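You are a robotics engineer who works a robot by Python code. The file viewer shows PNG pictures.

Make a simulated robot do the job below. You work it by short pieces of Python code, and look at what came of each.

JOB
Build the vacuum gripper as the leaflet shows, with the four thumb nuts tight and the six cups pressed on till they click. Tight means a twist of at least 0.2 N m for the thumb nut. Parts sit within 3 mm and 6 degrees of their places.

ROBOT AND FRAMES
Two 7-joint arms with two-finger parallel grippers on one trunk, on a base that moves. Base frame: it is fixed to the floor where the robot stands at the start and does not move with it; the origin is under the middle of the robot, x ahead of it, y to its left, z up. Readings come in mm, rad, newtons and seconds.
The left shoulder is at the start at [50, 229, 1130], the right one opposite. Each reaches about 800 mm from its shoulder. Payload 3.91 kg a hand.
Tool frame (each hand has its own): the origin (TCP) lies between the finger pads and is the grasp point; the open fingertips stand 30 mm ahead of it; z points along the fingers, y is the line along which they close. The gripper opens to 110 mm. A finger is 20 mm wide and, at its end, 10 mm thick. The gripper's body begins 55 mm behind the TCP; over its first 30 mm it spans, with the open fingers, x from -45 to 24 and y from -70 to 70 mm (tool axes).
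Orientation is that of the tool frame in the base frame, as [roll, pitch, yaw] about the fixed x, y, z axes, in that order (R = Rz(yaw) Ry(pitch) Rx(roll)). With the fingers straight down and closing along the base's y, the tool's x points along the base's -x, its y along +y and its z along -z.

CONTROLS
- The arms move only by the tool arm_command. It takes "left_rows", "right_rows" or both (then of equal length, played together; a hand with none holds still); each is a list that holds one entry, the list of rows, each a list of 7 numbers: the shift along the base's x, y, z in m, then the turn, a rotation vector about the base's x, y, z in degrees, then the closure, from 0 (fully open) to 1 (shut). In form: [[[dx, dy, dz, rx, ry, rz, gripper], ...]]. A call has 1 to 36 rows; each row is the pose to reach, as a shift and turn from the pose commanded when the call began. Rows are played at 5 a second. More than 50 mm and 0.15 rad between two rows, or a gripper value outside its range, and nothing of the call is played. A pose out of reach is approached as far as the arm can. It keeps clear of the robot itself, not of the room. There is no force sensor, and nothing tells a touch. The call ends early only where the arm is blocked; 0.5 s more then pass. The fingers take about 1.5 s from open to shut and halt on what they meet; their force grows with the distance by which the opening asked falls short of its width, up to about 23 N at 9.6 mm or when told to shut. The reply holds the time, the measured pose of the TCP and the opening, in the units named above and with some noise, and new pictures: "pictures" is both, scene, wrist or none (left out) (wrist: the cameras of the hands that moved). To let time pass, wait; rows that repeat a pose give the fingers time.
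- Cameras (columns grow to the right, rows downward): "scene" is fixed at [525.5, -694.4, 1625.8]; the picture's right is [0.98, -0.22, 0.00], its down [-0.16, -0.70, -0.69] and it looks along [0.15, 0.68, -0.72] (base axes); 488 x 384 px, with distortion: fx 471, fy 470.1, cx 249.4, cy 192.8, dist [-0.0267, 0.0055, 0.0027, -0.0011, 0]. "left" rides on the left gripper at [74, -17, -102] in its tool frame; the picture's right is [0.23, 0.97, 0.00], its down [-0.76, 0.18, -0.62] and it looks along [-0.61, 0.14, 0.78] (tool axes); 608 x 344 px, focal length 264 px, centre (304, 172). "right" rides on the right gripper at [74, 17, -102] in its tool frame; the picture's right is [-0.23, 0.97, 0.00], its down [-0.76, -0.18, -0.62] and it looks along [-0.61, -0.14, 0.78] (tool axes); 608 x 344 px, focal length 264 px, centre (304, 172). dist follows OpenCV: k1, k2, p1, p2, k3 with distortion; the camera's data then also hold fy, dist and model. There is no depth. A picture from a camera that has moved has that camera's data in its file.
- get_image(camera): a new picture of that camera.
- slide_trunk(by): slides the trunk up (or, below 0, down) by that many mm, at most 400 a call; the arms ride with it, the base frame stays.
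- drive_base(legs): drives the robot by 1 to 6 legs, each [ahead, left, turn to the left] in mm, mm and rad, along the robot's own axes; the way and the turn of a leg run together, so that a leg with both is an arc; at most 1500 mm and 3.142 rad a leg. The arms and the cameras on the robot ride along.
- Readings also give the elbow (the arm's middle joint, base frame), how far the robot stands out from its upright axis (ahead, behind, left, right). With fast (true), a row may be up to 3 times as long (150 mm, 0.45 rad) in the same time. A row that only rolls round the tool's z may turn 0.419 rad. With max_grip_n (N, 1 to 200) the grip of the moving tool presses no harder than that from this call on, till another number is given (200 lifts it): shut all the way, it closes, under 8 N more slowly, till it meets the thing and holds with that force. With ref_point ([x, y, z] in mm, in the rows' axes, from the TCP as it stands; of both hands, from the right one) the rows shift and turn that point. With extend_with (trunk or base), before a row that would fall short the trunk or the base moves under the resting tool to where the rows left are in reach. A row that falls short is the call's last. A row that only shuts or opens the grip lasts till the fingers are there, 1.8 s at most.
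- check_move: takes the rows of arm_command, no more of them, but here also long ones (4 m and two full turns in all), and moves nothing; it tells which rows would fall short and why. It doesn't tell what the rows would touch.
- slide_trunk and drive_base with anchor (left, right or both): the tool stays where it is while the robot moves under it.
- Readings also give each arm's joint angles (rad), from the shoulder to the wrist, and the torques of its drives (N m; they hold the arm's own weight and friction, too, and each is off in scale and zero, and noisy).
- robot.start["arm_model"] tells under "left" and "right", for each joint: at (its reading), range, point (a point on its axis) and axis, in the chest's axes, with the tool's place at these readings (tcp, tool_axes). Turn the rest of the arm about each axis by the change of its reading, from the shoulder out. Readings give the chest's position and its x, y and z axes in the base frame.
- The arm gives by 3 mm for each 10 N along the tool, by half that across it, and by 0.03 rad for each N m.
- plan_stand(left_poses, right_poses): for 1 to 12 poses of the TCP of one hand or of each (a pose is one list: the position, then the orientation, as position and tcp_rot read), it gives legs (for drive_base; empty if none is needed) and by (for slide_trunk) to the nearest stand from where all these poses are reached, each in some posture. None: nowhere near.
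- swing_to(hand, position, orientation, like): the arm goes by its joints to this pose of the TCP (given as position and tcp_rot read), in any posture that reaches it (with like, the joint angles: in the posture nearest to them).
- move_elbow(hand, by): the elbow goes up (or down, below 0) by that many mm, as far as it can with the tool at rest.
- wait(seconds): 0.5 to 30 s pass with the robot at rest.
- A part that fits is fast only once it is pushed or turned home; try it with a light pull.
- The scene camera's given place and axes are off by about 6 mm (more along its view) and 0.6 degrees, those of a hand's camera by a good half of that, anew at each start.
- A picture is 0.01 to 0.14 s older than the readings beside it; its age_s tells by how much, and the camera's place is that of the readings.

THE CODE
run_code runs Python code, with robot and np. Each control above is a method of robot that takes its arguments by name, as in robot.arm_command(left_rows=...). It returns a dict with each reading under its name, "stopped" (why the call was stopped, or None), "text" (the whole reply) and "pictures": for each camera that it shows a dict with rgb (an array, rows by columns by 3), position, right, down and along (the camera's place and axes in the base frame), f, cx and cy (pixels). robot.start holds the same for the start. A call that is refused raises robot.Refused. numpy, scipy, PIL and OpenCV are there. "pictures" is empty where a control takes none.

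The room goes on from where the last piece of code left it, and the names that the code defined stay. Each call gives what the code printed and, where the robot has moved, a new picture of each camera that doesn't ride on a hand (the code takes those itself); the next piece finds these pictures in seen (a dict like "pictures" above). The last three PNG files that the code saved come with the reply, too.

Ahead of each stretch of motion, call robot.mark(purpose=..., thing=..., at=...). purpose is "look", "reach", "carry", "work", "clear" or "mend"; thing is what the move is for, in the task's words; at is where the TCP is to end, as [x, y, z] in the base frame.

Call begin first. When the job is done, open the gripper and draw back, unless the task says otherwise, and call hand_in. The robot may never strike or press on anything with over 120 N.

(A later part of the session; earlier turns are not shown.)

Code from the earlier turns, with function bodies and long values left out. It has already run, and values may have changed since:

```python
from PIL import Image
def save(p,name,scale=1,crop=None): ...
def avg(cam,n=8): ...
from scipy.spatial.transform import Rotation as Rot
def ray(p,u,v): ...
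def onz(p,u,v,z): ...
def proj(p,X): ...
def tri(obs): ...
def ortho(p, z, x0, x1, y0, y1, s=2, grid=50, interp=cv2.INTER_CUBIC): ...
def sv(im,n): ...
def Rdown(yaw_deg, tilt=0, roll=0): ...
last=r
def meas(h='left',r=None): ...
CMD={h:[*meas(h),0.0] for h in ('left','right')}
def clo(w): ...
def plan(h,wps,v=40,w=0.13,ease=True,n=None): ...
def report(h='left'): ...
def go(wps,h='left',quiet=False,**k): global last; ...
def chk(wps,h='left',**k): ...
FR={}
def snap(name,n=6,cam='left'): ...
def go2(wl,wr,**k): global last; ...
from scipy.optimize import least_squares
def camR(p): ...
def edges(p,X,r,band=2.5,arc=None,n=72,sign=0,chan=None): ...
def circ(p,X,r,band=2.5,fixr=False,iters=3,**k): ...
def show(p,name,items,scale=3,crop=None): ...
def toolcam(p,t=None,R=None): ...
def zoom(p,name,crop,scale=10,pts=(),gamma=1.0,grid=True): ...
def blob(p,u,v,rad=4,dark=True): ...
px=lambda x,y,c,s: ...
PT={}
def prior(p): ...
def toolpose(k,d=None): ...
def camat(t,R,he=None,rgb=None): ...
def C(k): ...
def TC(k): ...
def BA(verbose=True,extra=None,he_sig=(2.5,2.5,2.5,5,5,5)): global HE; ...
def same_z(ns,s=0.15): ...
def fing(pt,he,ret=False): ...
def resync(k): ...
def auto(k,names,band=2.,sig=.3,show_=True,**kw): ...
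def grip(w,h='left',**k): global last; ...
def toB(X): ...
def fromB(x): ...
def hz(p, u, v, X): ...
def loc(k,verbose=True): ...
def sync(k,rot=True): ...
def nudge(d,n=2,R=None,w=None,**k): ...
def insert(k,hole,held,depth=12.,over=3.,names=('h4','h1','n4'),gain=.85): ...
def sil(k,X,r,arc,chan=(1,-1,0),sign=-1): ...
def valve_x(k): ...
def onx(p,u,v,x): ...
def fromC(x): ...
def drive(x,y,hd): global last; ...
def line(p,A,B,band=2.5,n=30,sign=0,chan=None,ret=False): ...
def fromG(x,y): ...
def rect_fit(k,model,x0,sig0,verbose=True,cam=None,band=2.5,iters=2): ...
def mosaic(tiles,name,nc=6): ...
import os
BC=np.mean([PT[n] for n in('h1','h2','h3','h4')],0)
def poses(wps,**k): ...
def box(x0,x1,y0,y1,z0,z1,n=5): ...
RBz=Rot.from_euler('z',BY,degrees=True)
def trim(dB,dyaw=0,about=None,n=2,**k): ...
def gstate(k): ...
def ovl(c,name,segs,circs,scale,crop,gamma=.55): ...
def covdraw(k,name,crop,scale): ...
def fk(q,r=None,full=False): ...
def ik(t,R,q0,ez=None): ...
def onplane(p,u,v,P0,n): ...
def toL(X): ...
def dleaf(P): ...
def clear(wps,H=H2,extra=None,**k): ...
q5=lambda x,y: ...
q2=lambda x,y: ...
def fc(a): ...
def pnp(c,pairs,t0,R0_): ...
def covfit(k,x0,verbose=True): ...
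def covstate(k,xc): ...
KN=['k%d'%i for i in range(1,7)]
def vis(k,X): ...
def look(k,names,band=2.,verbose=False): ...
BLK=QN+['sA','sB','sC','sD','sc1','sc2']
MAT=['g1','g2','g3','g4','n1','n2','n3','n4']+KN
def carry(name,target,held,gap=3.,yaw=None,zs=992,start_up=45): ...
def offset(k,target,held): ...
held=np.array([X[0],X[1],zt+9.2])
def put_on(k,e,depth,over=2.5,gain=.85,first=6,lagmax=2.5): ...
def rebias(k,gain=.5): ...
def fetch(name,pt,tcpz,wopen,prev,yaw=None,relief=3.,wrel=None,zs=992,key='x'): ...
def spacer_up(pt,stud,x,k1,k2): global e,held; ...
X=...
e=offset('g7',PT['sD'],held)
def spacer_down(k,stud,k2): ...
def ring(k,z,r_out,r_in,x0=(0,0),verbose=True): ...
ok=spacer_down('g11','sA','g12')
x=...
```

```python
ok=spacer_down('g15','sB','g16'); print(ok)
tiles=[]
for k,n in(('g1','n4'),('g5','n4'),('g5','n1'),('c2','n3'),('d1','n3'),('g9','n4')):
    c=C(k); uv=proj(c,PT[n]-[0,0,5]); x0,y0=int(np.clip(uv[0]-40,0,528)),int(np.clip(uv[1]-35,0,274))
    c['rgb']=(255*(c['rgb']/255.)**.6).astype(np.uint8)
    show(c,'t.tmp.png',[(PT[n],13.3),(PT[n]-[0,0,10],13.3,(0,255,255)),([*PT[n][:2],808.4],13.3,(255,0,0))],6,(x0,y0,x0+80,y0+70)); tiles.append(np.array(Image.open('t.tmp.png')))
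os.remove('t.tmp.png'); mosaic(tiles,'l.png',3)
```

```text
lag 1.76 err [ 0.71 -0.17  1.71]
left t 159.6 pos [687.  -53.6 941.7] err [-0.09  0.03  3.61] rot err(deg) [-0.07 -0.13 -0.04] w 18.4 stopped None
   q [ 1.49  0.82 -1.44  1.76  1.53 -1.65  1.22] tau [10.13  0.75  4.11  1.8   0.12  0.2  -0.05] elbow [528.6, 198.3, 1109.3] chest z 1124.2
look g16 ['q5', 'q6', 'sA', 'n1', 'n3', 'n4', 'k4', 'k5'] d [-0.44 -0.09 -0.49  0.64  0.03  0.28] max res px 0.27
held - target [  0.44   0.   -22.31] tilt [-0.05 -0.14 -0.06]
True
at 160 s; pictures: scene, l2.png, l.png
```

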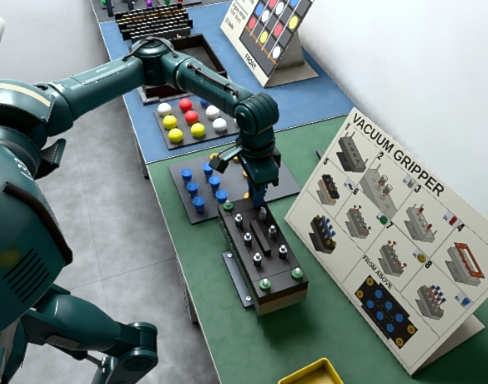

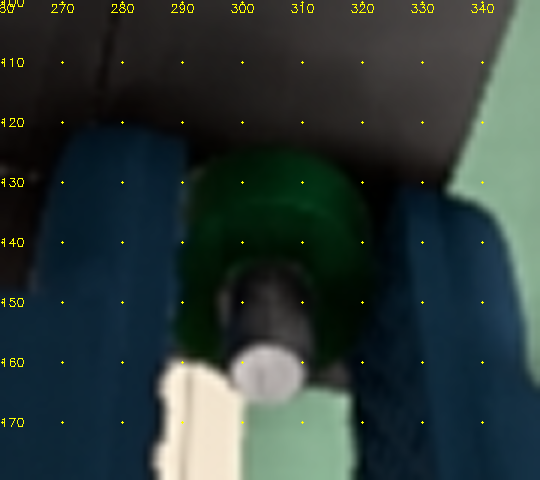

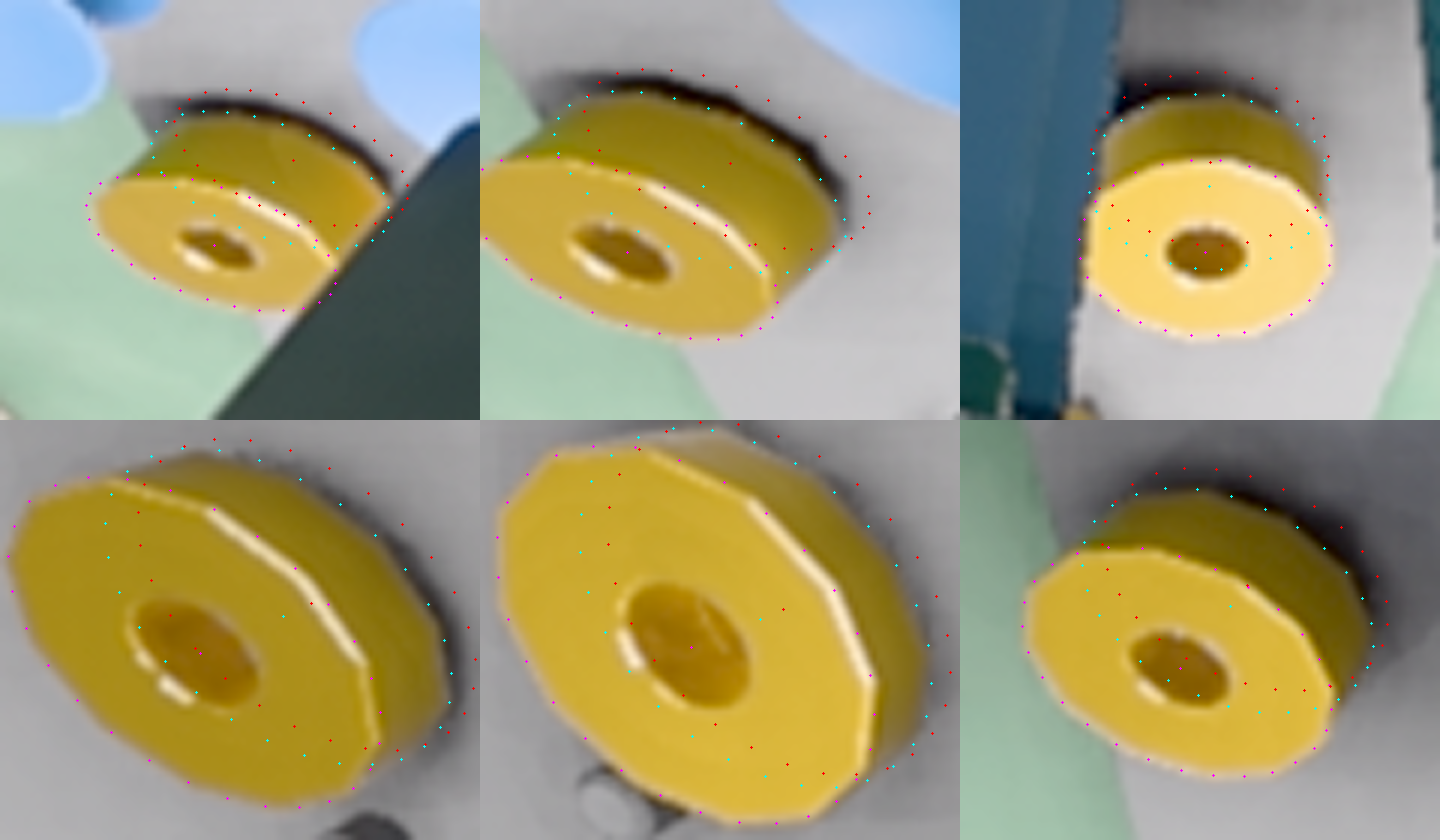

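```python
BA(False)
def flats(k,X,r=13.2,arc=None):
    c=C(k); f=circ(c,X,r,band=1.5); E=edges(c,f['X'],f['r'],1.0,n=240,arc=arc); th=np.arctan2(E[:,1]-f['X'][1],E[:,0]-f['X'][0]); rr=np.hypot(E[:,0]-f['X'][0],E[:,1]-f['X'][1])
    A=np.stack([np.ones_like(th),np.cos(th),np.sin(th),np.cos(2*th),np.sin(2*th),np.cos(12*th),np.sin(12*th)],1); a=least_squares(lambda a:A@a-rr,[r,0,0,0,0,0,0],loss='cauchy',f_scale=.15).x
    return round((np.degrees(np.arctan2(a[6],a[5]))/12+15)%30,1),round(np.hypot(a[5],a[6]),2)   # direction of a flat's normal
for n,ks in dict(n1=['g5','g9','g15','g11'],n2=['a2','d1','a1','g13'],n3=['a2','d1','c2','a1'],n4=['g9','e0','g15','d3']).items(): print(n,PT[n],[flats(k,PT[n]) for k in ks if vis(k,PT[n])])
def fclear(pt,yaw,w,others):
    R=Rot.from_euler('z',yaw,degrees=True); out=[]
    for n,r_,th in others:
        d=R.inv().apply(PT[n]-PT[pt]); dx=max(abs(d[0])-10,0); y=abs(d[1]); dy=max(w/2-y,y-(w/2+th),0); out.append(np.hypot(dx,dy)-r_)
    return round(min(out),1)
for pt in('n1','n2','n3','n4'):
    oth=[(n,3,11) for n in('p1','p2','p3','p4')]+[(n,14.2,16) for n in KN]+[(n,13.5,11) for n in('n1','n2','n3','n4') if n!=pt]
    print(pt,{y:fclear(pt,y,36,oth) for y in range(0,121,15)})
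```

```text
HE [ 3.37 -1.01  4.57  0.57 -3.06  0.62] sd [0.24 0.16 1.08 0.56 0.87 0.56] cost 145.9 dof 520
n1 [640.35 196.83 822.12] [(np.float64(25.6), np.float64(0.11)), (np.float64(26.0), np.float64(0.16)), (np.float64(26.7), np.float64(0.1)), (np.float64(0.8), np.float64(0.07))]
n2 [694.42 189.54 822.06] [(np.float64(3.5), np.float64(0.17)), (np.float64(3.2), np.float64(0.18)), (np.float64(3.5), np.float64(0.14)), (np.float64(3.5), np.float64(0.19))]
n3 [711.27 120.4  821.97] [(np.float64(24.9), np.float64(0.19)), (np.float64(24.5), np.float64(0.15)), (np.float64(24.7), np.float64(0.16)), (np.float64(24.5), np.float64(0.13))]
n4 [695.54  41.02 822.07] [(np.float64(24.8), np.float64(0.16)), (np.float64(24.5), np.float64(0.13)), (np.float64(23.2), np.float64(0.1)), (np.float64(25.1), np.float64(0.08))]
n1 {0: np.float64(11.9), 15: np.float64(17.3), 30: np.float64(20.0), 45: np.float64(13.7), 60: np.float64(10.5), 75: np.float64(11.6), 90: np.float64(11.6), 105: np.float64(10.5), 120: np.float64(13.8)}
n2 {0: np.float64(8.8), 15: np.float64(10.3), 30: np.float64(9.5), 45: np.float64(10.6), 60: np.float64(9.0), 75: np.float64(10.7), 90: np.float64(5.6), 105: np.float64(-0.7), 120: np.float64(-3.0)}
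n3 {0: np.float64(6.4), 15: np.float64(3.8), 30: np.float64(-1.2), 45: np.float64(-3.0), 60: np.float64(-3.0), 75: np.float64(-3.0), 90: np.float64(-1.5), 105: np.float64(3.5), 120: np.float64(8.8)}
n4 {0: np.float64(30.3), 15: np.float64(35.3), 30: np.float64(31.3), 45: np.float64(23.1), 60: np.float64(17.3), 75: np.float64(16.0), 90: np.float64(13.8), 105: np.float64(14.7), 120: np.float64(14.9)}
at 160 s; pictures: none, as the robot has not moved
```

```python
HB=np.vstack([box(-45,24,-56,56,-85,-55,9),box(-50,30,-58,58,-130,-85,7),box(55,100,-40,4,-122,-76,6)])
def dblock(P,top=60):
    b=np.array([toB(x) for x in P]) if False else RBz.inv().apply(P-BC)
    d=np.linalg.norm(np.maximum(np.abs(b-[0,0,-5])-[48,116,33.3],0),axis=1)
    d2=np.linalg.norm(np.maximum(np.abs(b-[0,0,0])-[45,114,top],0),axis=1)
    return np.minimum(d,d2).min()
for pt,ys in dict(n4=(-5.3,24.7),n3=(-5.3,114.7),n1=(26,86),n2=(33.5,63.5)).items():
    print(pt,[(y,round(dblock(np.array([*PT[pt][:2],841])+Rdown(y).apply(HB)))) for y in ys])
x=fetch('thumb nut','n4',841.5,37,'spacer',yaw=-5.3,wrel=28,relief=3.5,key='h1'); save(FR['h1'],'l.png',2)
X=ring('h1',x[2],13.2,4.2,x[:2]); f=circ(TC('h1'),X,13.2,band=1.2); print(f['X'],f['r'],f['mad'])
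```

```text
n4 [(-5.3, 20), (24.7, 12)]
n3 [(-5.3, 100), (114.7, 80)]
n1 [(26, 171), (86, 133)]
n2 [(33.5, 145), (63.5, 119)]
left t 163.1 pos [695.9  40.2 841.3] err [ 0.36 -0.82 -0.2 ] rot err(deg) [-0.11  0.41  0.11] w 37.6 stopped None
   q [ 1.32  1.02 -1.52  1.7   1.42 -1.42  0.74] tau [11.63  1.37  5.92  1.43 -0.02  0.27 -0.15] elbow [483.2, 247.3, 1080.1] chest z 1122.8
look h1 ['n2', 'n3', 'n4'] d [ 0.1  -0.25  0.44  0.2  -0.04  0.12] max res px 0.2
n4 in tool [ 0.16  0.41 19.35]
ring h1 hole [ 0.16  0.53 19.35] 4.33 0.05 outer [-0.07  0.46] 0.09 
[ 0.16  0.51 19.35] 13.461515058510342 0.10548149243332805
at 163 s; pictures: scene, l.png
```

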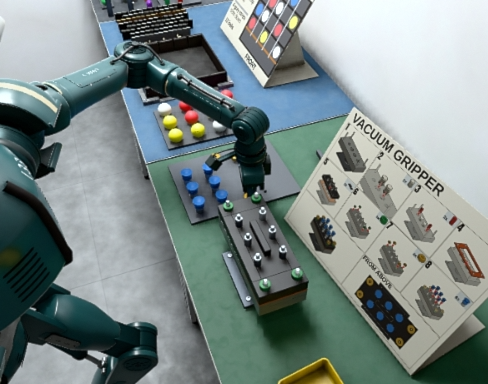

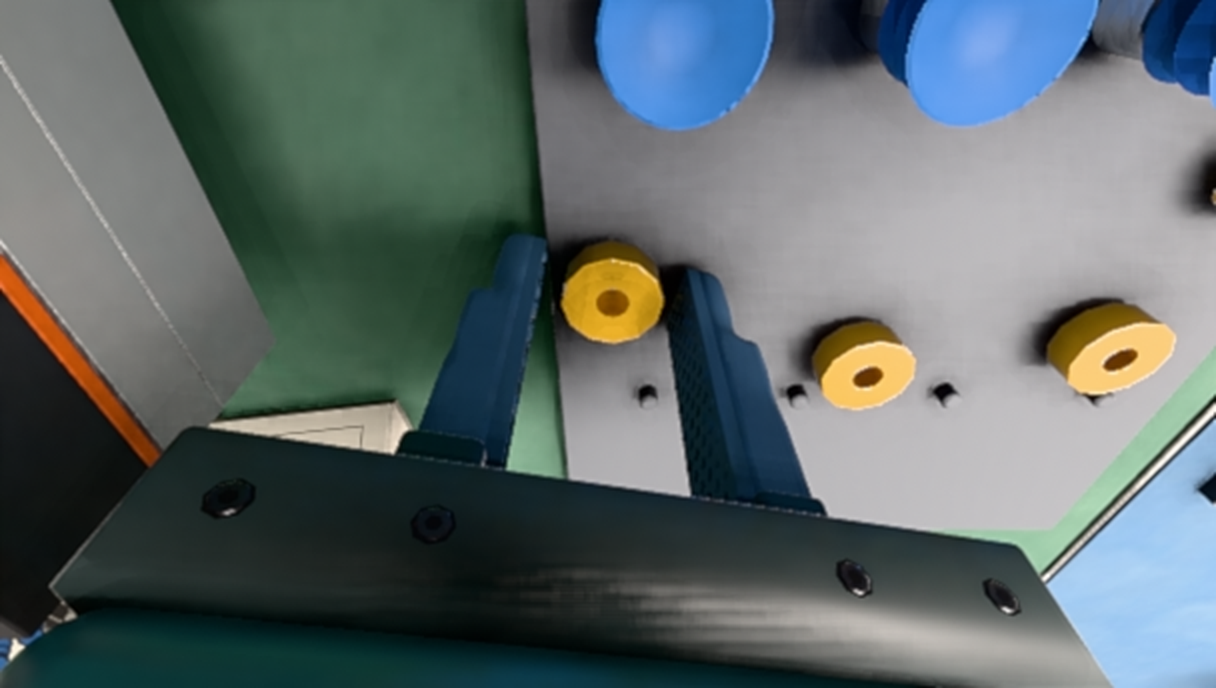

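```python
grip(0); MAT.remove('n4'); snap('h2'); zt=x[2]; X=ring('h2',zt,13.2,4.3,X[:2]); held=np.array([X[0],X[1],zt+13.7])
def carry_nut(stud,held,y0,y1,gap=2.7,zs=992):
    R=Rdown(y1); tg=PT[stud]+[0,0,gap]-R.apply(held); c0=CMD['left'][0].copy(); d=tg[:2]-c0[:2]; L=np.linalg.norm(d)
    f=np.clip((c0[1]-20)/(c0[1]-tg[1]),.15,.55)
    wps=[(c0+[0,0,55],None,None,22),(np.array([*(c0[:2]+f*d),zs-4]),Rdown(y0+(y1-y0)*.55)),(np.array([*(tg[:2]-d/L*12),zs]),R),(tg+[0,0,14],None,None,22),(tg,None,None,7)]
    rr=chk(wps); assert 'every row' in rr['text']
    robot.mark(purpose='carry',thing='thumb nut',at=list(tg)); go(wps)
carry_nut('sB',held,-5.3,100)
p=snap('h3'); look('h3',[n for n in BLK+MAT if n!='sB'],verbose=True); X=ring('h3',zt,13.2,4.3,X[:2]); held[:2]=X[:2]; e=offset('h3',PT['sB'],held); save(p,'l.png',2.5)
```

```text
left t 163.6 pos [696.   40.1 841.3] err [ 0.46 -0.92 -0.2 ] rot err(deg) [-0.05  0.41 -0.29] w 24.4 stopped None
   q [ 1.32  1.02 -1.52  1.7   1.42 -1.42  0.73] tau [11.44  1.82  6.17  1.65  0.05  0.15 -0.13] elbow [483.2, 247.3, 1080.1] chest z 1122.8
ring h2 hole [ 0.35 -0.19 19.35] 4.35 0.04 outer [ 0.1  -0.37] 0.1 
21 rows: every row is in reach
left t 168.1 pos [686.3 -53.8 967.4] err [-1.13 -0.56  0.65] rot err(deg) [-0.03 -0.16  0.02] w 24.4 stopped None
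   q [ 1.53  0.82 -1.41  1.76  1.57 -1.7   2.82] tau [13.04  0.05  6.    0.56 -0.08  0.32 -0.27] elbow [526.2, 201.6, 1121.0] chest z 1123.2
   q3 [ 0.12 -0.09] 6.94 0.11 70 True
   q6 [-0.09  0.05] 7.19 0.05 72 True
   sA [0.07 0.02] 3.08 0.05 72 True
   sc2 [1.06 0.09] 4.44 0.29 50 False
   k4 [0.15 0.1 ] 14.34 0.09 62 True
   k5 [0.08 0.1 ] 14.39 0.09 58 True
look h3 ['q3', 'q6', 'sA', 'k4', 'k5'] d [ 0.04 -0.04  0.06 -0.17  0.14  0.06] max res px 0.25
ring h3 hole [ 0.45 -0.16 19.35] 4.42 0.15 outer [ 0.78 -0.02] 0.1 NOT USED
held - target [-0.55 -0.25  3.07] tilt [-0.11 -0.03 91.87]
at 168 s; pictures: scene, l.png
```

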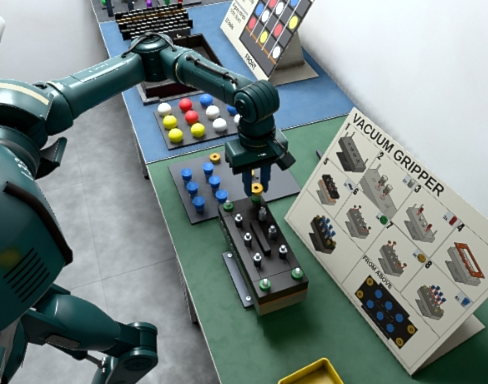

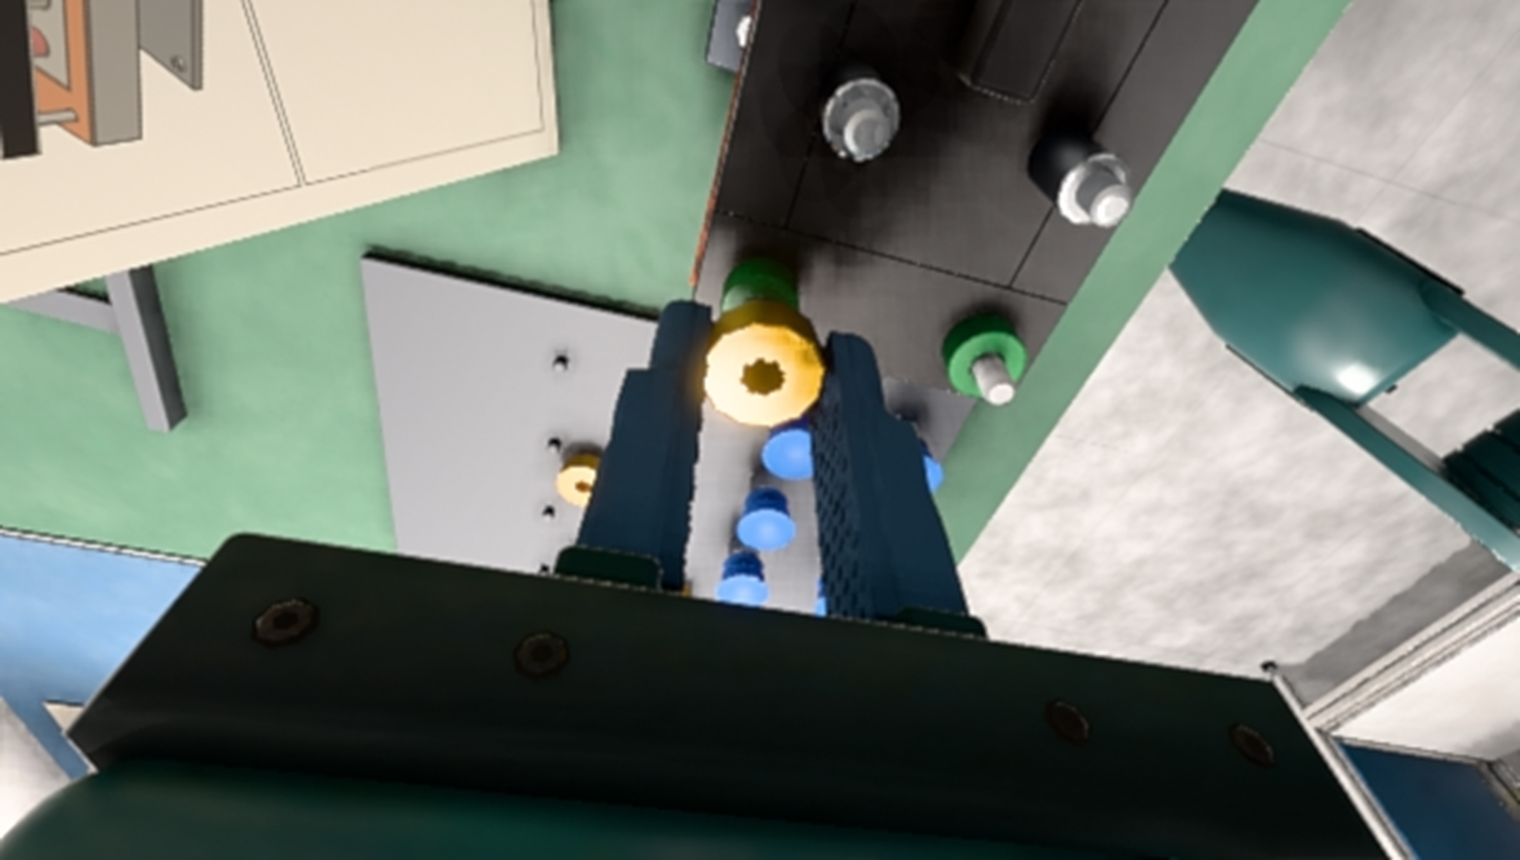

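```python
robot.mark(purpose='work',thing='thumb nut',at=list(PT['sB']+[0,0,20]))
c=CMD['left'][0]+[-.8*e[0],-.8*e[1],0]; z0=c[2]-e[2]
go([([c[0],c[1],z0+1.3],None,None,.8),([c[0],c[1],z0-5],None,None,2.5)],ease=False)
def nutstate(k,stud,show_=False):
    p=snap(k,4); look(k,[n for n in BLK+MAT if n!=stud]); t,R=toolpose(k); e=t+R.apply(held)-PT[stud]
    print('   nut bottom - tip',e,'z lag',round(t[2]-CMD['left'][0][2],2),'tau7',last['left_joint torques'][6],'q7',last['left_joint angles'][6],'w',last['left_width'])
    if show_: zoom(p,'l.png',(260,100,350,180),8,gamma=.8)
    return e
e=nutstate('h4','sB',True)
```

```text
left t 169.4 pos [687.7 -53.6 957.9] err [-0.18 -0.56 -0.78] rot err(deg) [-0.03 -0.16  0.02] w 24.4 stopped None
   q [ 1.51  0.82 -1.42  1.76  1.55 -1.68  2.82] tau [12.96  1.01  6.29  1.3  -0.06  0.29 -0.11] elbow [528.4, 203.4, 1115.3] chest z 1123.2
look h4 ['q3', 'q6', 'sA', 'k4', 'k5'] d [-0.15 -0.09 -0.14 -0.35 -0.04 -0.07] max res px 0.19
   nut bottom - tip [-0.14  0.34 -6.46] z lag -1.09 tau7 -0.11 q7 2.82 w 24.4
at 169 s; pictures: scene, l.png
```

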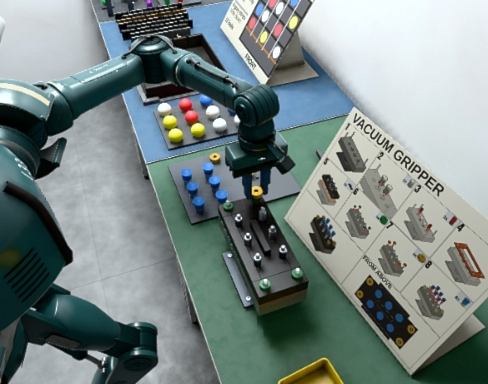

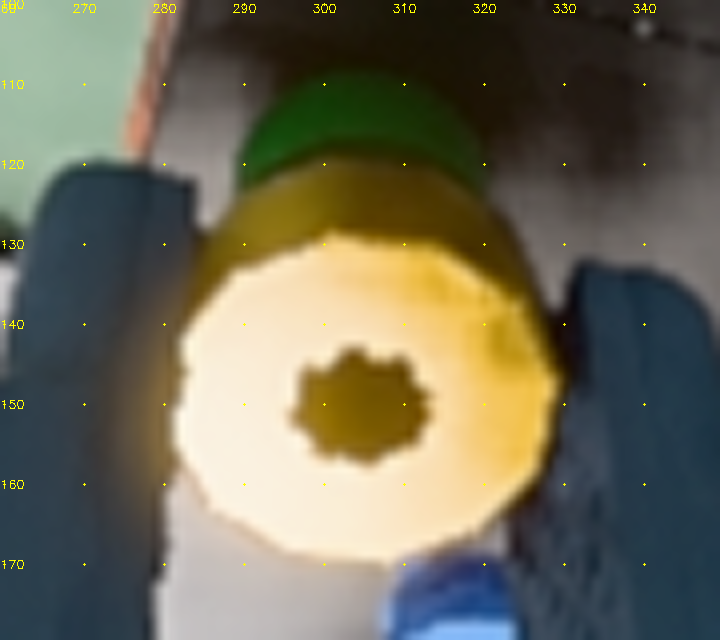

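```python
nudge([0,0,-5],n=3); e=nutstate('h5','sB',True)
```

```text
left t 170.2 pos [687.  -52.5 956.8] err [-0.88  0.54  3.12] rot err(deg) [-0.14 -0.18  0.02] w 24.4 stopped None
   q [ 1.51  0.82 -1.42  1.76  1.55 -1.68  2.82] tau [10.02  0.42  4.39  0.99 -0.11  0.43 -0.11] elbow [526.7, 200.1, 1112.1] chest z 1123.4
look h5 ['q3', 'q6', 'sA', 'k4'] d [ 0.49 -1.36 -0.38 -0.16 -0.15 -0.01] max res px 0.33
   nut bottom - tip [-0.04  0.16 -7.56] z lag 2.81 tau7 -0.11 q7 2.819 w 24.4
at 170 s; pictures: scene, l.png
```

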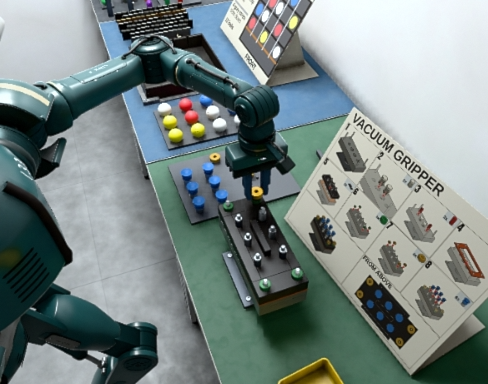

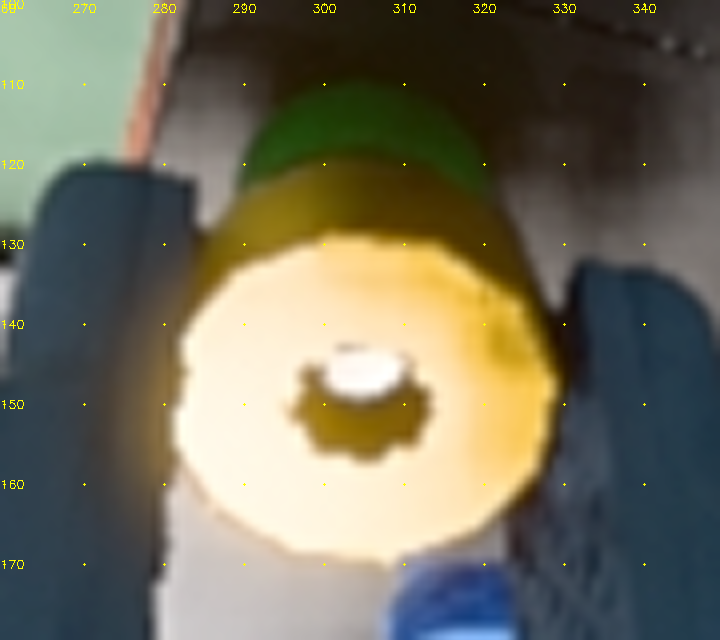

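```python
def roll(deg,w=None,dz=0,step=23.,d=(0,0),**k):
    global last
    n=max(int(np.ceil(abs(deg)/step)),1); g0=CMD['left'][2]; g1=g0 if w is None else clo(w)
    rows=[[d[0]*i/n/1000,d[1]*i/n/1000,dz*i/n/1000,0,0,float(deg*i/n),g1] for i in range(1,n+1)]
    last=robot.arm_command(left_rows=[rows],**k)
    CMD['left']=[CMD['left'][0]+[d[0],d[1],dz],Rot.from_euler('z',deg,degrees=True)*CMD['left'][1],g1]
    if last['stopped']: print('STOPPED',last['text'])
    report()
roll(-150); e=nutstate('h6','sB',True)
```

```text
left t 172.2 pos [687.6 -54.2 956.8] err [-0.28 -1.16  3.12] rot err(deg) [-0.27 -0.03  0.23] w 24.4 stopped None
   q [ 1.53  0.82 -1.45  1.75  1.56 -1.66  0.2 ] tau [10.15  0.62  3.76  1.64 -0.07 -0.45 -0.12] elbow [528.1, 200.9, 1118.3] chest z 1126.2
look h6 ['q2', 'q3'] d [-0.15 -0.02  0.06 -0.07  0.03  0.21] max res px 0.28
   nut bottom - tip [ 0.17  0.12 -7.85] z lag 2.52 tau7 -0.12 q7 0.204 w 24.4
at 172 s; pictures: scene, l.png
```

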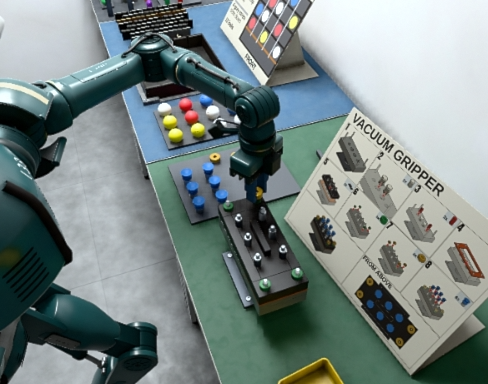

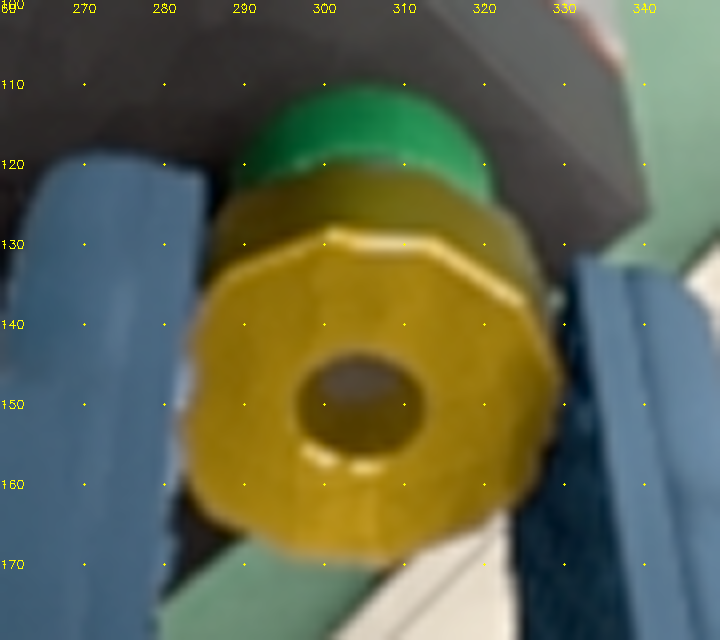

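```python
roll(-180); e=nutstate('h7','sB',True); save(FR['h7'],'l2.png',2)
```

```text
left t 174.2 pos [688.1 -53.7 956.6] err [ 0.22 -0.66  2.92] rot err(deg) [-0.15 -0.17 -0.13] w 24.4 stopped None
   q [ 1.52  0.82 -1.44  1.76  1.55 -1.67 -2.94] tau [11.13 -0.34  4.96  0.69  0.07  0.04 -0.15] elbow [524.5, 202.6, 1117.4] chest z 1126.1
look h7 ['q2', 'q3', 'q6', 'n2', 'n3', 'k1'] d [-0.69  0.31 -1.04  0.12  0.49  1.27] max res px 0.56
   nut bottom - tip [ 0.19  0.13 -8.71] z lag 1.66 tau7 -0.15 q7 -2.941 w 24.4
at 174 s; pictures: scene, l.png, l2.png
```

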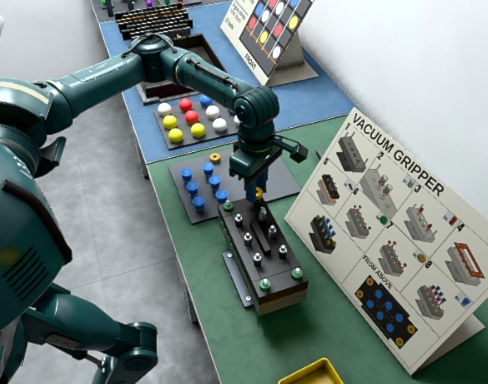

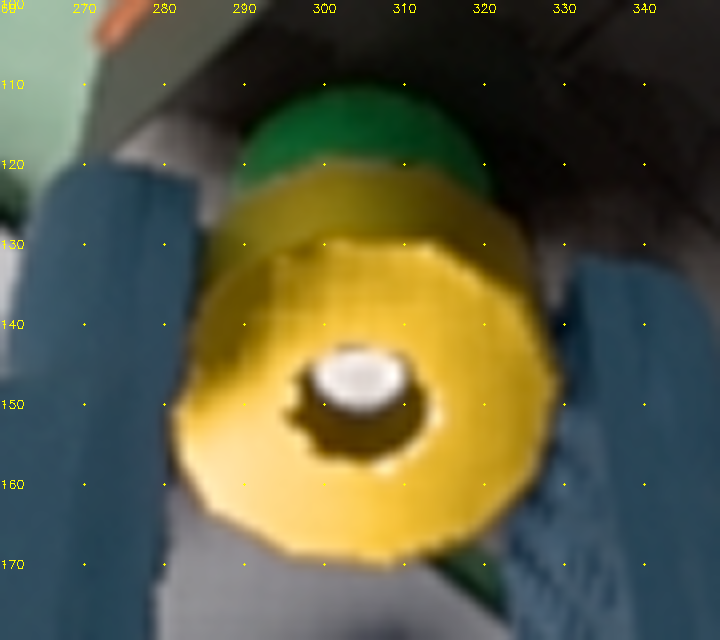

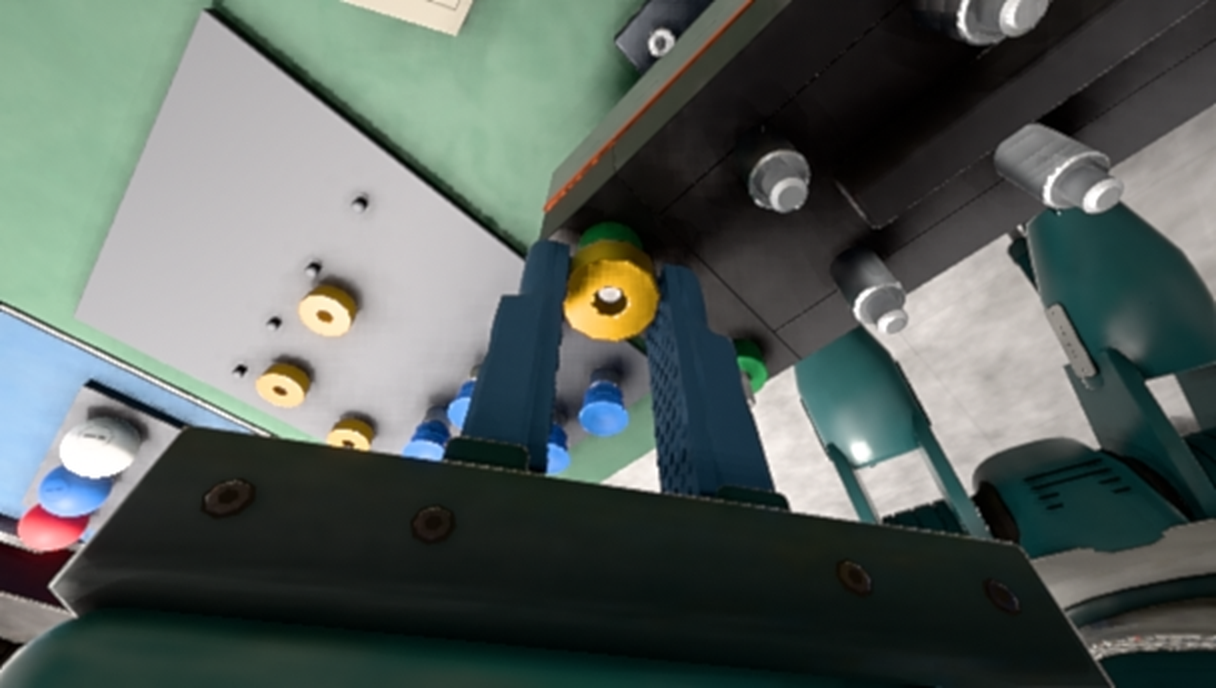

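```python
p=avg('left',4); save(p['rgb'],'l.png') if False else None
from PIL import Image
Image.fromarray(np.clip(p['rgb'],0,255).astype(np.uint8)).resize((1216,688),Image.LANCZOS).save('l.png')
s=avg('scene',4); Image.fromarray(np.clip(s['rgb'],0,255).astype(np.uint8)).resize((976,768),Image.LANCZOS).save('s.png')
```

```text
at 174 s; pictures: l.png, s.png
```

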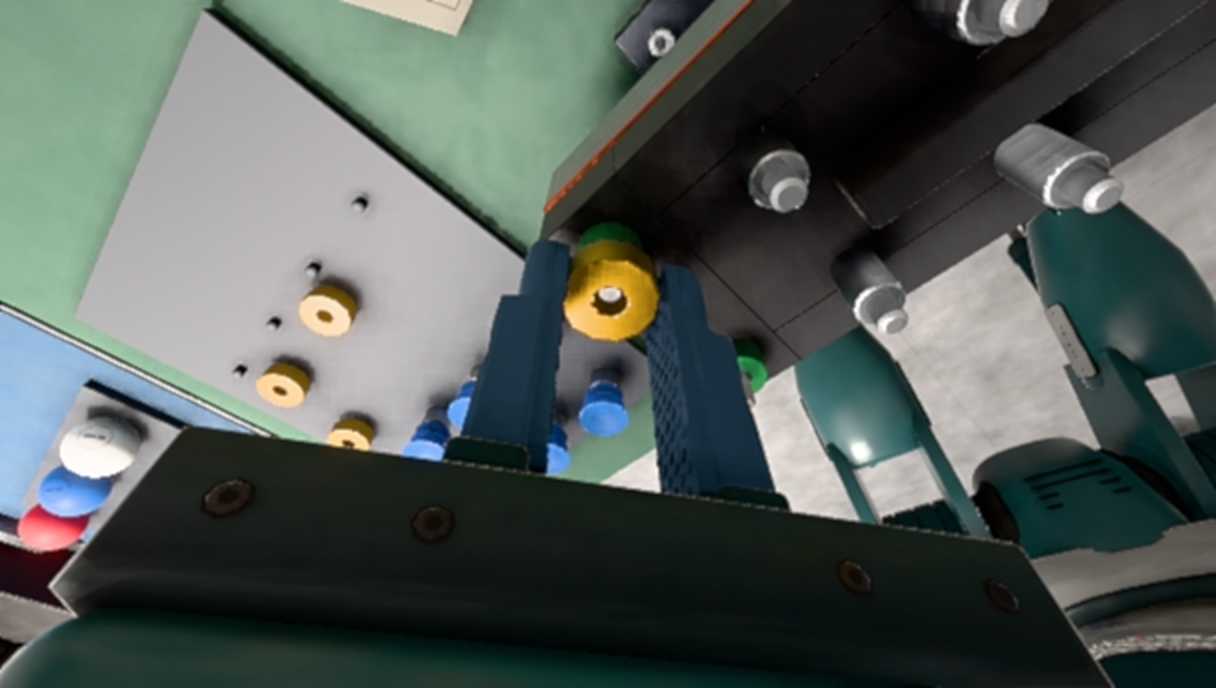

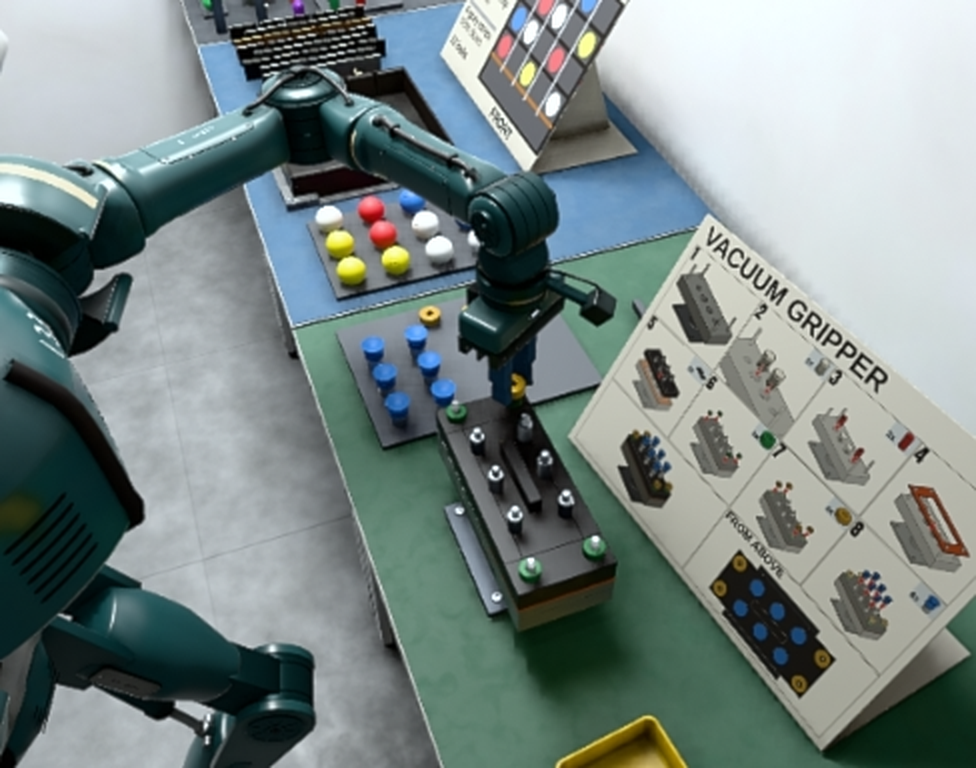

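```python
def rollrows(deg,g,p=(0,0,0),step=23.,ease=True):
    n=int(np.ceil(abs(deg)/step)); 
    if ease and abs(deg)>60:
        n=int(np.ceil((abs(deg)+step)/step)); wts=np.ones(n); wts[0]=wts[-1]=.5
    else: wts=np.ones(max(n,1))
    s=np.cumsum(wts)/wts.sum()*deg
    return [[p[0]/1000,p[1]/1000,p[2]/1000,0,0,float(a),g] for a in s]
def back(deg=330,dz=0,w=36,d=(0,0)):
    """let go, then roll back"""
    global last
    g=clo(w); rows=[[0,0,0,0,0,0,g]]
    p=(d[0],d[1],dz)
    rr=rollrows(deg,g,p)
    if any(p): rr=[[p[0]/1000,p[1]/1000,p[2]/1000,0,0,float(np.sign(deg)*6),g]]+[[*r[:5],float(np.sign(deg)*6+r[5]*(abs(deg)-6)/abs(deg)),g] for r in rr]
    last=robot.arm_command(left_rows=[rows+rr])
    CMD['left']=[CMD['left'][0]+p,Rot.from_euler('z',deg,degrees=True)*CMD['left'][1],g]
    if last['stopped']: print('STOPPED',last['text'])
    report()
def fwd(deg=330,close=True,**k):
    global last
    rows=([[0,0,0,0,0,0,1.]] if close else [])+rollrows(-deg,1.)
    last=robot.arm_command(left_rows=[rows],**k)
    CMD['left']=[CMD['left'][0],Rot.from_euler('z',-deg,degrees=True)*CMD['left'][1],1.]
    if last['stopped']: print('STOPPED',last['text'])
    report()
print(rollrows(330,1.)[:2],len(rollrows(330,1.)))
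robot.mark(purpose='work',thing='thumb nut',at=[687.9,-53.0,953.7])
back(330)
p=snap('nB2o',4); look('nB2o',[n for n in BLK+MAT if n!='sB'])
t,R=toolpose('nB2o'); print('stud tip in tool',R.inv().apply(PT['sB']-t), 'tcp',t)
zoom(p,'l.png',(250,90,360,190),8,gamma=.8)
```

```text
[[0.0, 0.0, 0.0, 0, 0, 11.0, 1.0], [0.0, 0.0, 0.0, 0, 0, 33.0, 1.0]] 16
left t 178.3 pos [688.2 -53.  953.5] err [ 0.32  0.04 -0.18] rot err(deg) [-0.02  0.09  0.3 ] w 36.1 stopped None
   q [ 1.52  0.82 -1.44  1.75  1.56 -1.67  2.82] tau [12.76  0.06  6.19  0.74 -0.08  0.24 -0.08] elbow [525.6, 201.2, 1116.9] chest z 1123.1
look nB2o ['q3', 'q6', 'sA', 'k4', 'k5'] d [ 0.37 -0.24 -0.5  -0.18 -0.08  0.05] max res px 0.26
stud tip in tool [-0.05  0.81 22.61] tcp [688.52 -53.44 953.6 ]
at 178 s; pictures: scene, l.png
```

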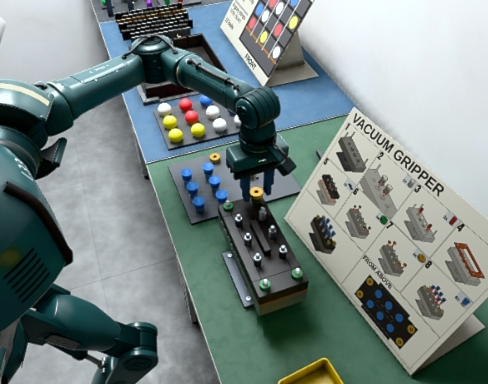

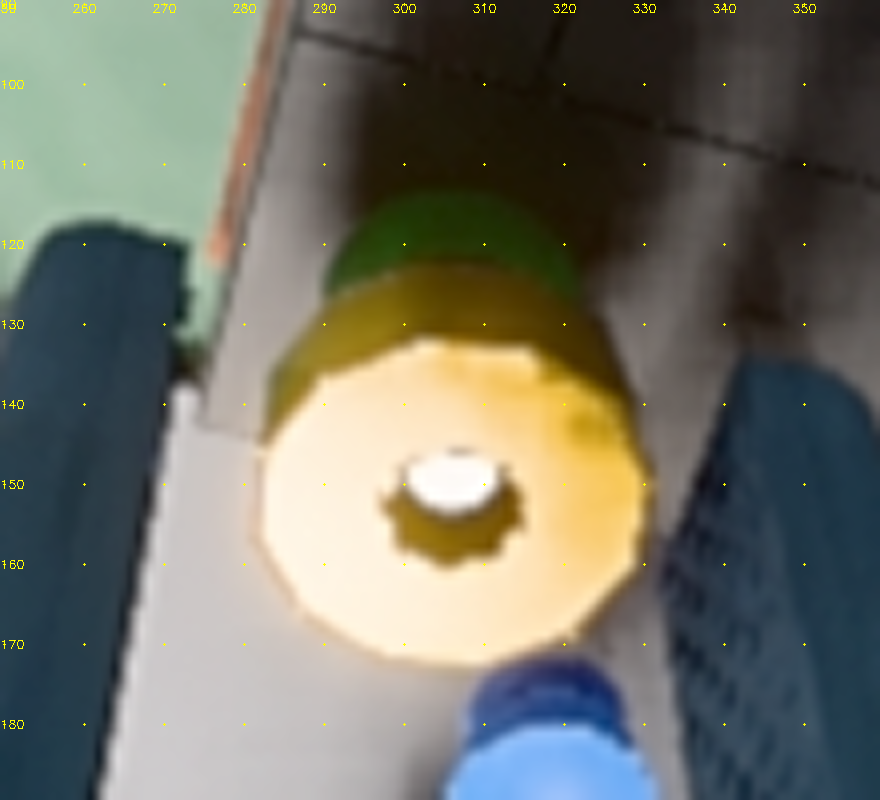

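```python
def nutz(k,stud,verbose=True):
    c=C(k); S=PT[stud]; best=None
    for z0 in (6,4,2,0):
        f=circ(c,S+[0,0,z0],13.,band=1.5)
        if f is None: continue
        if best is None or f['mad']+abs(f['r']-13.)*.3<best[0]: best=(f['mad']+abs(f['r']-13.)*.3,f)
    f=best[1]; X=f['X']; o=np.array(c['position']); d=X-o
    s=((S-o)[:2]@d[:2])/(d[:2]@d[:2]); Y=o+s*d
    if verbose: print('   nut top - tip',round(Y[2]-S[2],2),'side',(Y-S)[:2],'r',round(f['r']*s,2),'mad',round(f['mad'],2))
    return Y[2]-S[2]
nutz('nB2o','sB')
fwd(330)
p=snap('nB2',4); look('nB2',[n for n in BLK+MAT if n!='sB']); nutz('nB2','sB')
zoom(p,'l.png',(250,90,360,190),8,gamma=.8)
```

```text
nut top - tip 4.99 side [0.11 0.05] r 12.71 mad 0.11
left t 182.3 pos [687.7 -54.7 952.5] err [-0.18 -1.66 -1.18] rot err(deg) [-0.02 -0.06 -0.25] w 24.3 stopped None
   q [ 1.52  0.82 -1.45  1.75  1.55 -1.66 -2.94] tau [13.6   2.19  6.83  1.01 -0.22 -0.64 -0.23] elbow [526.1, 200.1, 1115.9] chest z 1127.7
look nB2 ['q2', 'q3', 'q6', 'n2', 'n3', 'k1'] d [ 0.4  -0.66 -0.59  0.48  0.42  3.35] max res px 0.53
   nut top - tip 3.62 side [0. 0.] r 12.77 mad 0.16
at 182 s; pictures: scene, l.png
```

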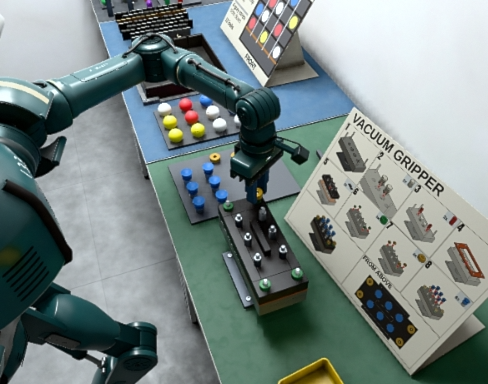

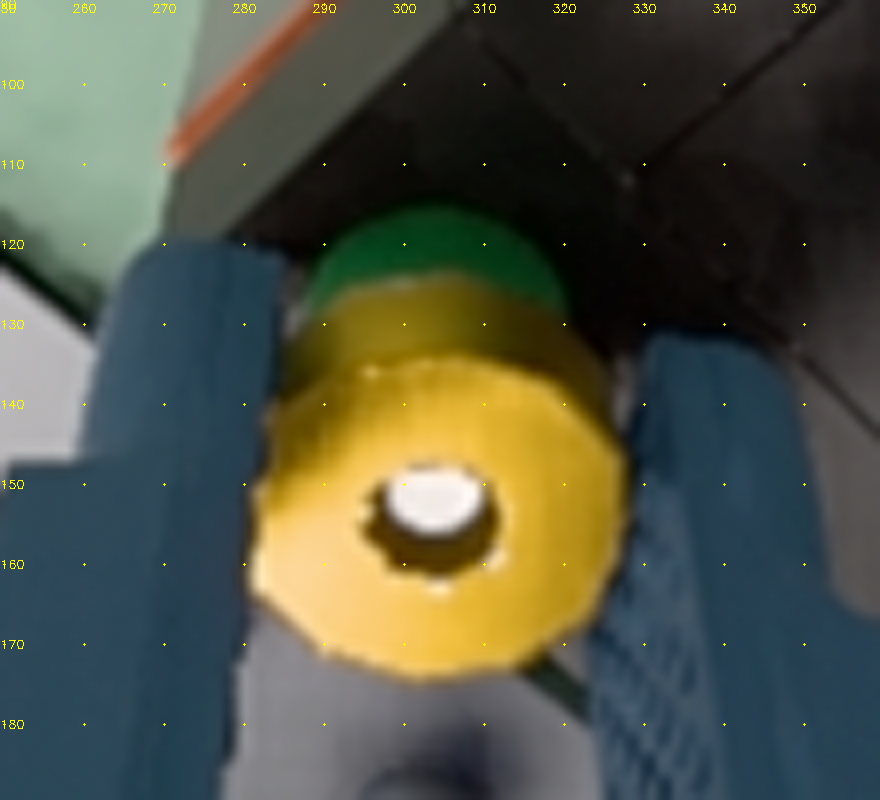

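```python
t,R=toolpose('nB2'); print('stud in tool',R.inv().apply(PT['sB']-t),'tcp',t, PT['sB'])
for i in range(3):
    r=robot.get_image(camera='left'); print(r.get('left_position'),r.get('left_joint torques'))
robot.mark(purpose='work',thing='thumb nut',at=[687.6,-53.7,951.7])
back(330,dz=-2,d=(-.3,-.7))
p=snap('nB3o',4); look('nB3o',[n for n in BLK+MAT if n!='sB']); nutz('nB3o','sB')
t,R=toolpose('nB3o'); print('stud tip in tool',R.inv().apply(PT['sB']-t), 'tcp',t)
zoom(p,'l.png',(250,90,360,190),8,gamma=.8)
```

```text
stud in tool [-1.54 -0.22 21.52] tcp [688.51 -54.88 952.51] [687.69 -53.55 930.99]
None None
None None
None None
left t 186.5 pos [687.3 -53.2 951.9] err [-0.28  0.54  0.22] rot err(deg) [-0.2   0.12  0.19] w 36.1 stopped None
   q [ 1.49  0.82 -1.42  1.75  1.54 -1.67  2.82] tau [12.92  0.18  6.2   1.34 -0.07  0.12 -0.1 ] elbow [528.7, 199.9, 1111.9] chest z 1128.2
look nB3o ['q3', 'q6', 'sA', 'k4', 'k5'] d [-0.07 -0.16 -0.01 -0.06  0.15 -0.27] max res px 0.31
   nut top - tip 3.95 side [0.11 0.05] r 12.7 mad 0.1
stud tip in tool [-0.06 -0.25 21.01] tcp [687.53 -53.6  952.  ]
at 186 s; pictures: scene, l.png
```

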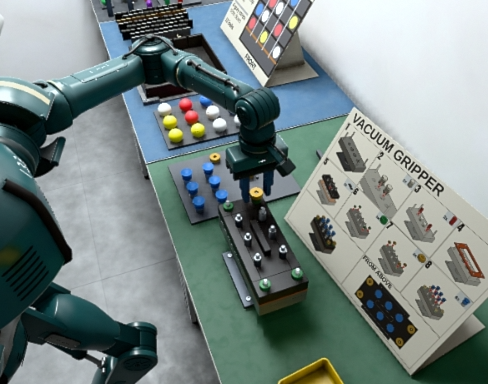

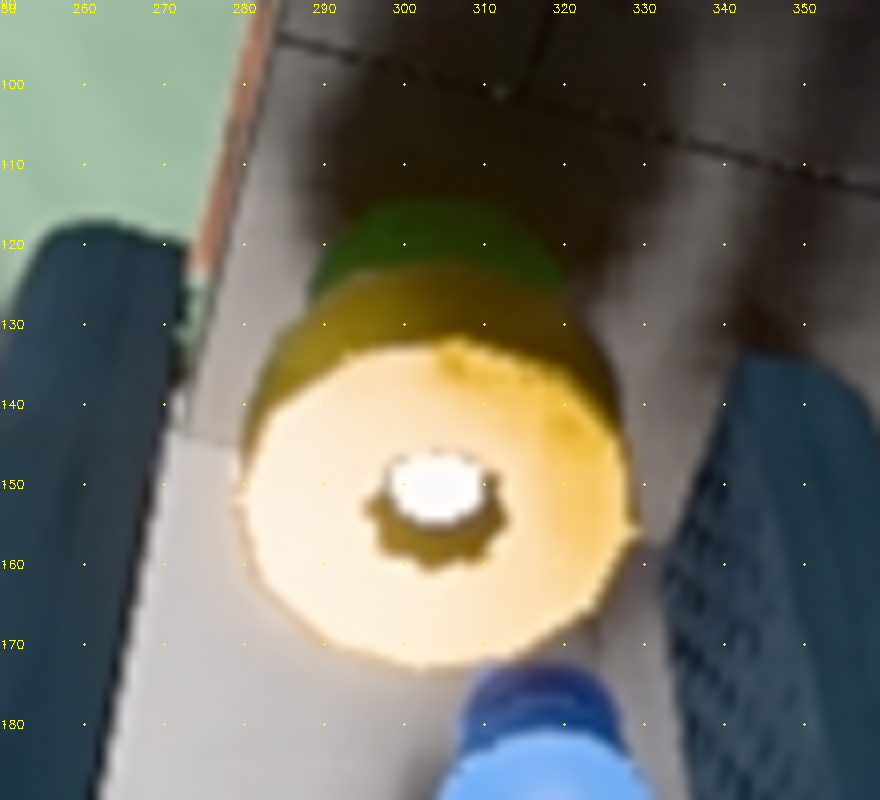

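```python
fwd(330)
p=snap('nB3',4); look('nB3',[n for n in BLK+MAT if n!='sB']); nutz('nB3','sB')
t,R=toolpose('nB3'); print('stud tip in tool',R.inv().apply(PT['sB']-t), 'tcp',t)
zoom(p,'l.png',(250,90,360,190),8,gamma=.8)
```

```text
left t 190.5 pos [687.8 -54.4 951.4] err [ 0.22 -0.66 -0.28] rot err(deg) [-0.01  0.11 -0.19] w 26.0 stopped None
   q [ 1.53  0.82 -1.47  1.75  1.56 -1.65 -2.94] tau [12.85 -0.11  6.4   0.86 -0.07  0.15 -0.11] elbow [527.8, 199.8, 1118.2] chest z 1124.1
look nB3 ['q2', 'q3', 'q6', 'n2', 'n3', 'k1'] d [-0.37 -0.01 -0.88  0.25  0.31  2.07] max res px 0.72
   nut top - tip 2.34 side [0.13 0.17] r 12.88 mad 0.15
stud tip in tool [-0.19 -0.02 19.69] tcp [687.86 -53.73 950.69]
at 190 s; pictures: scene, l.png
```

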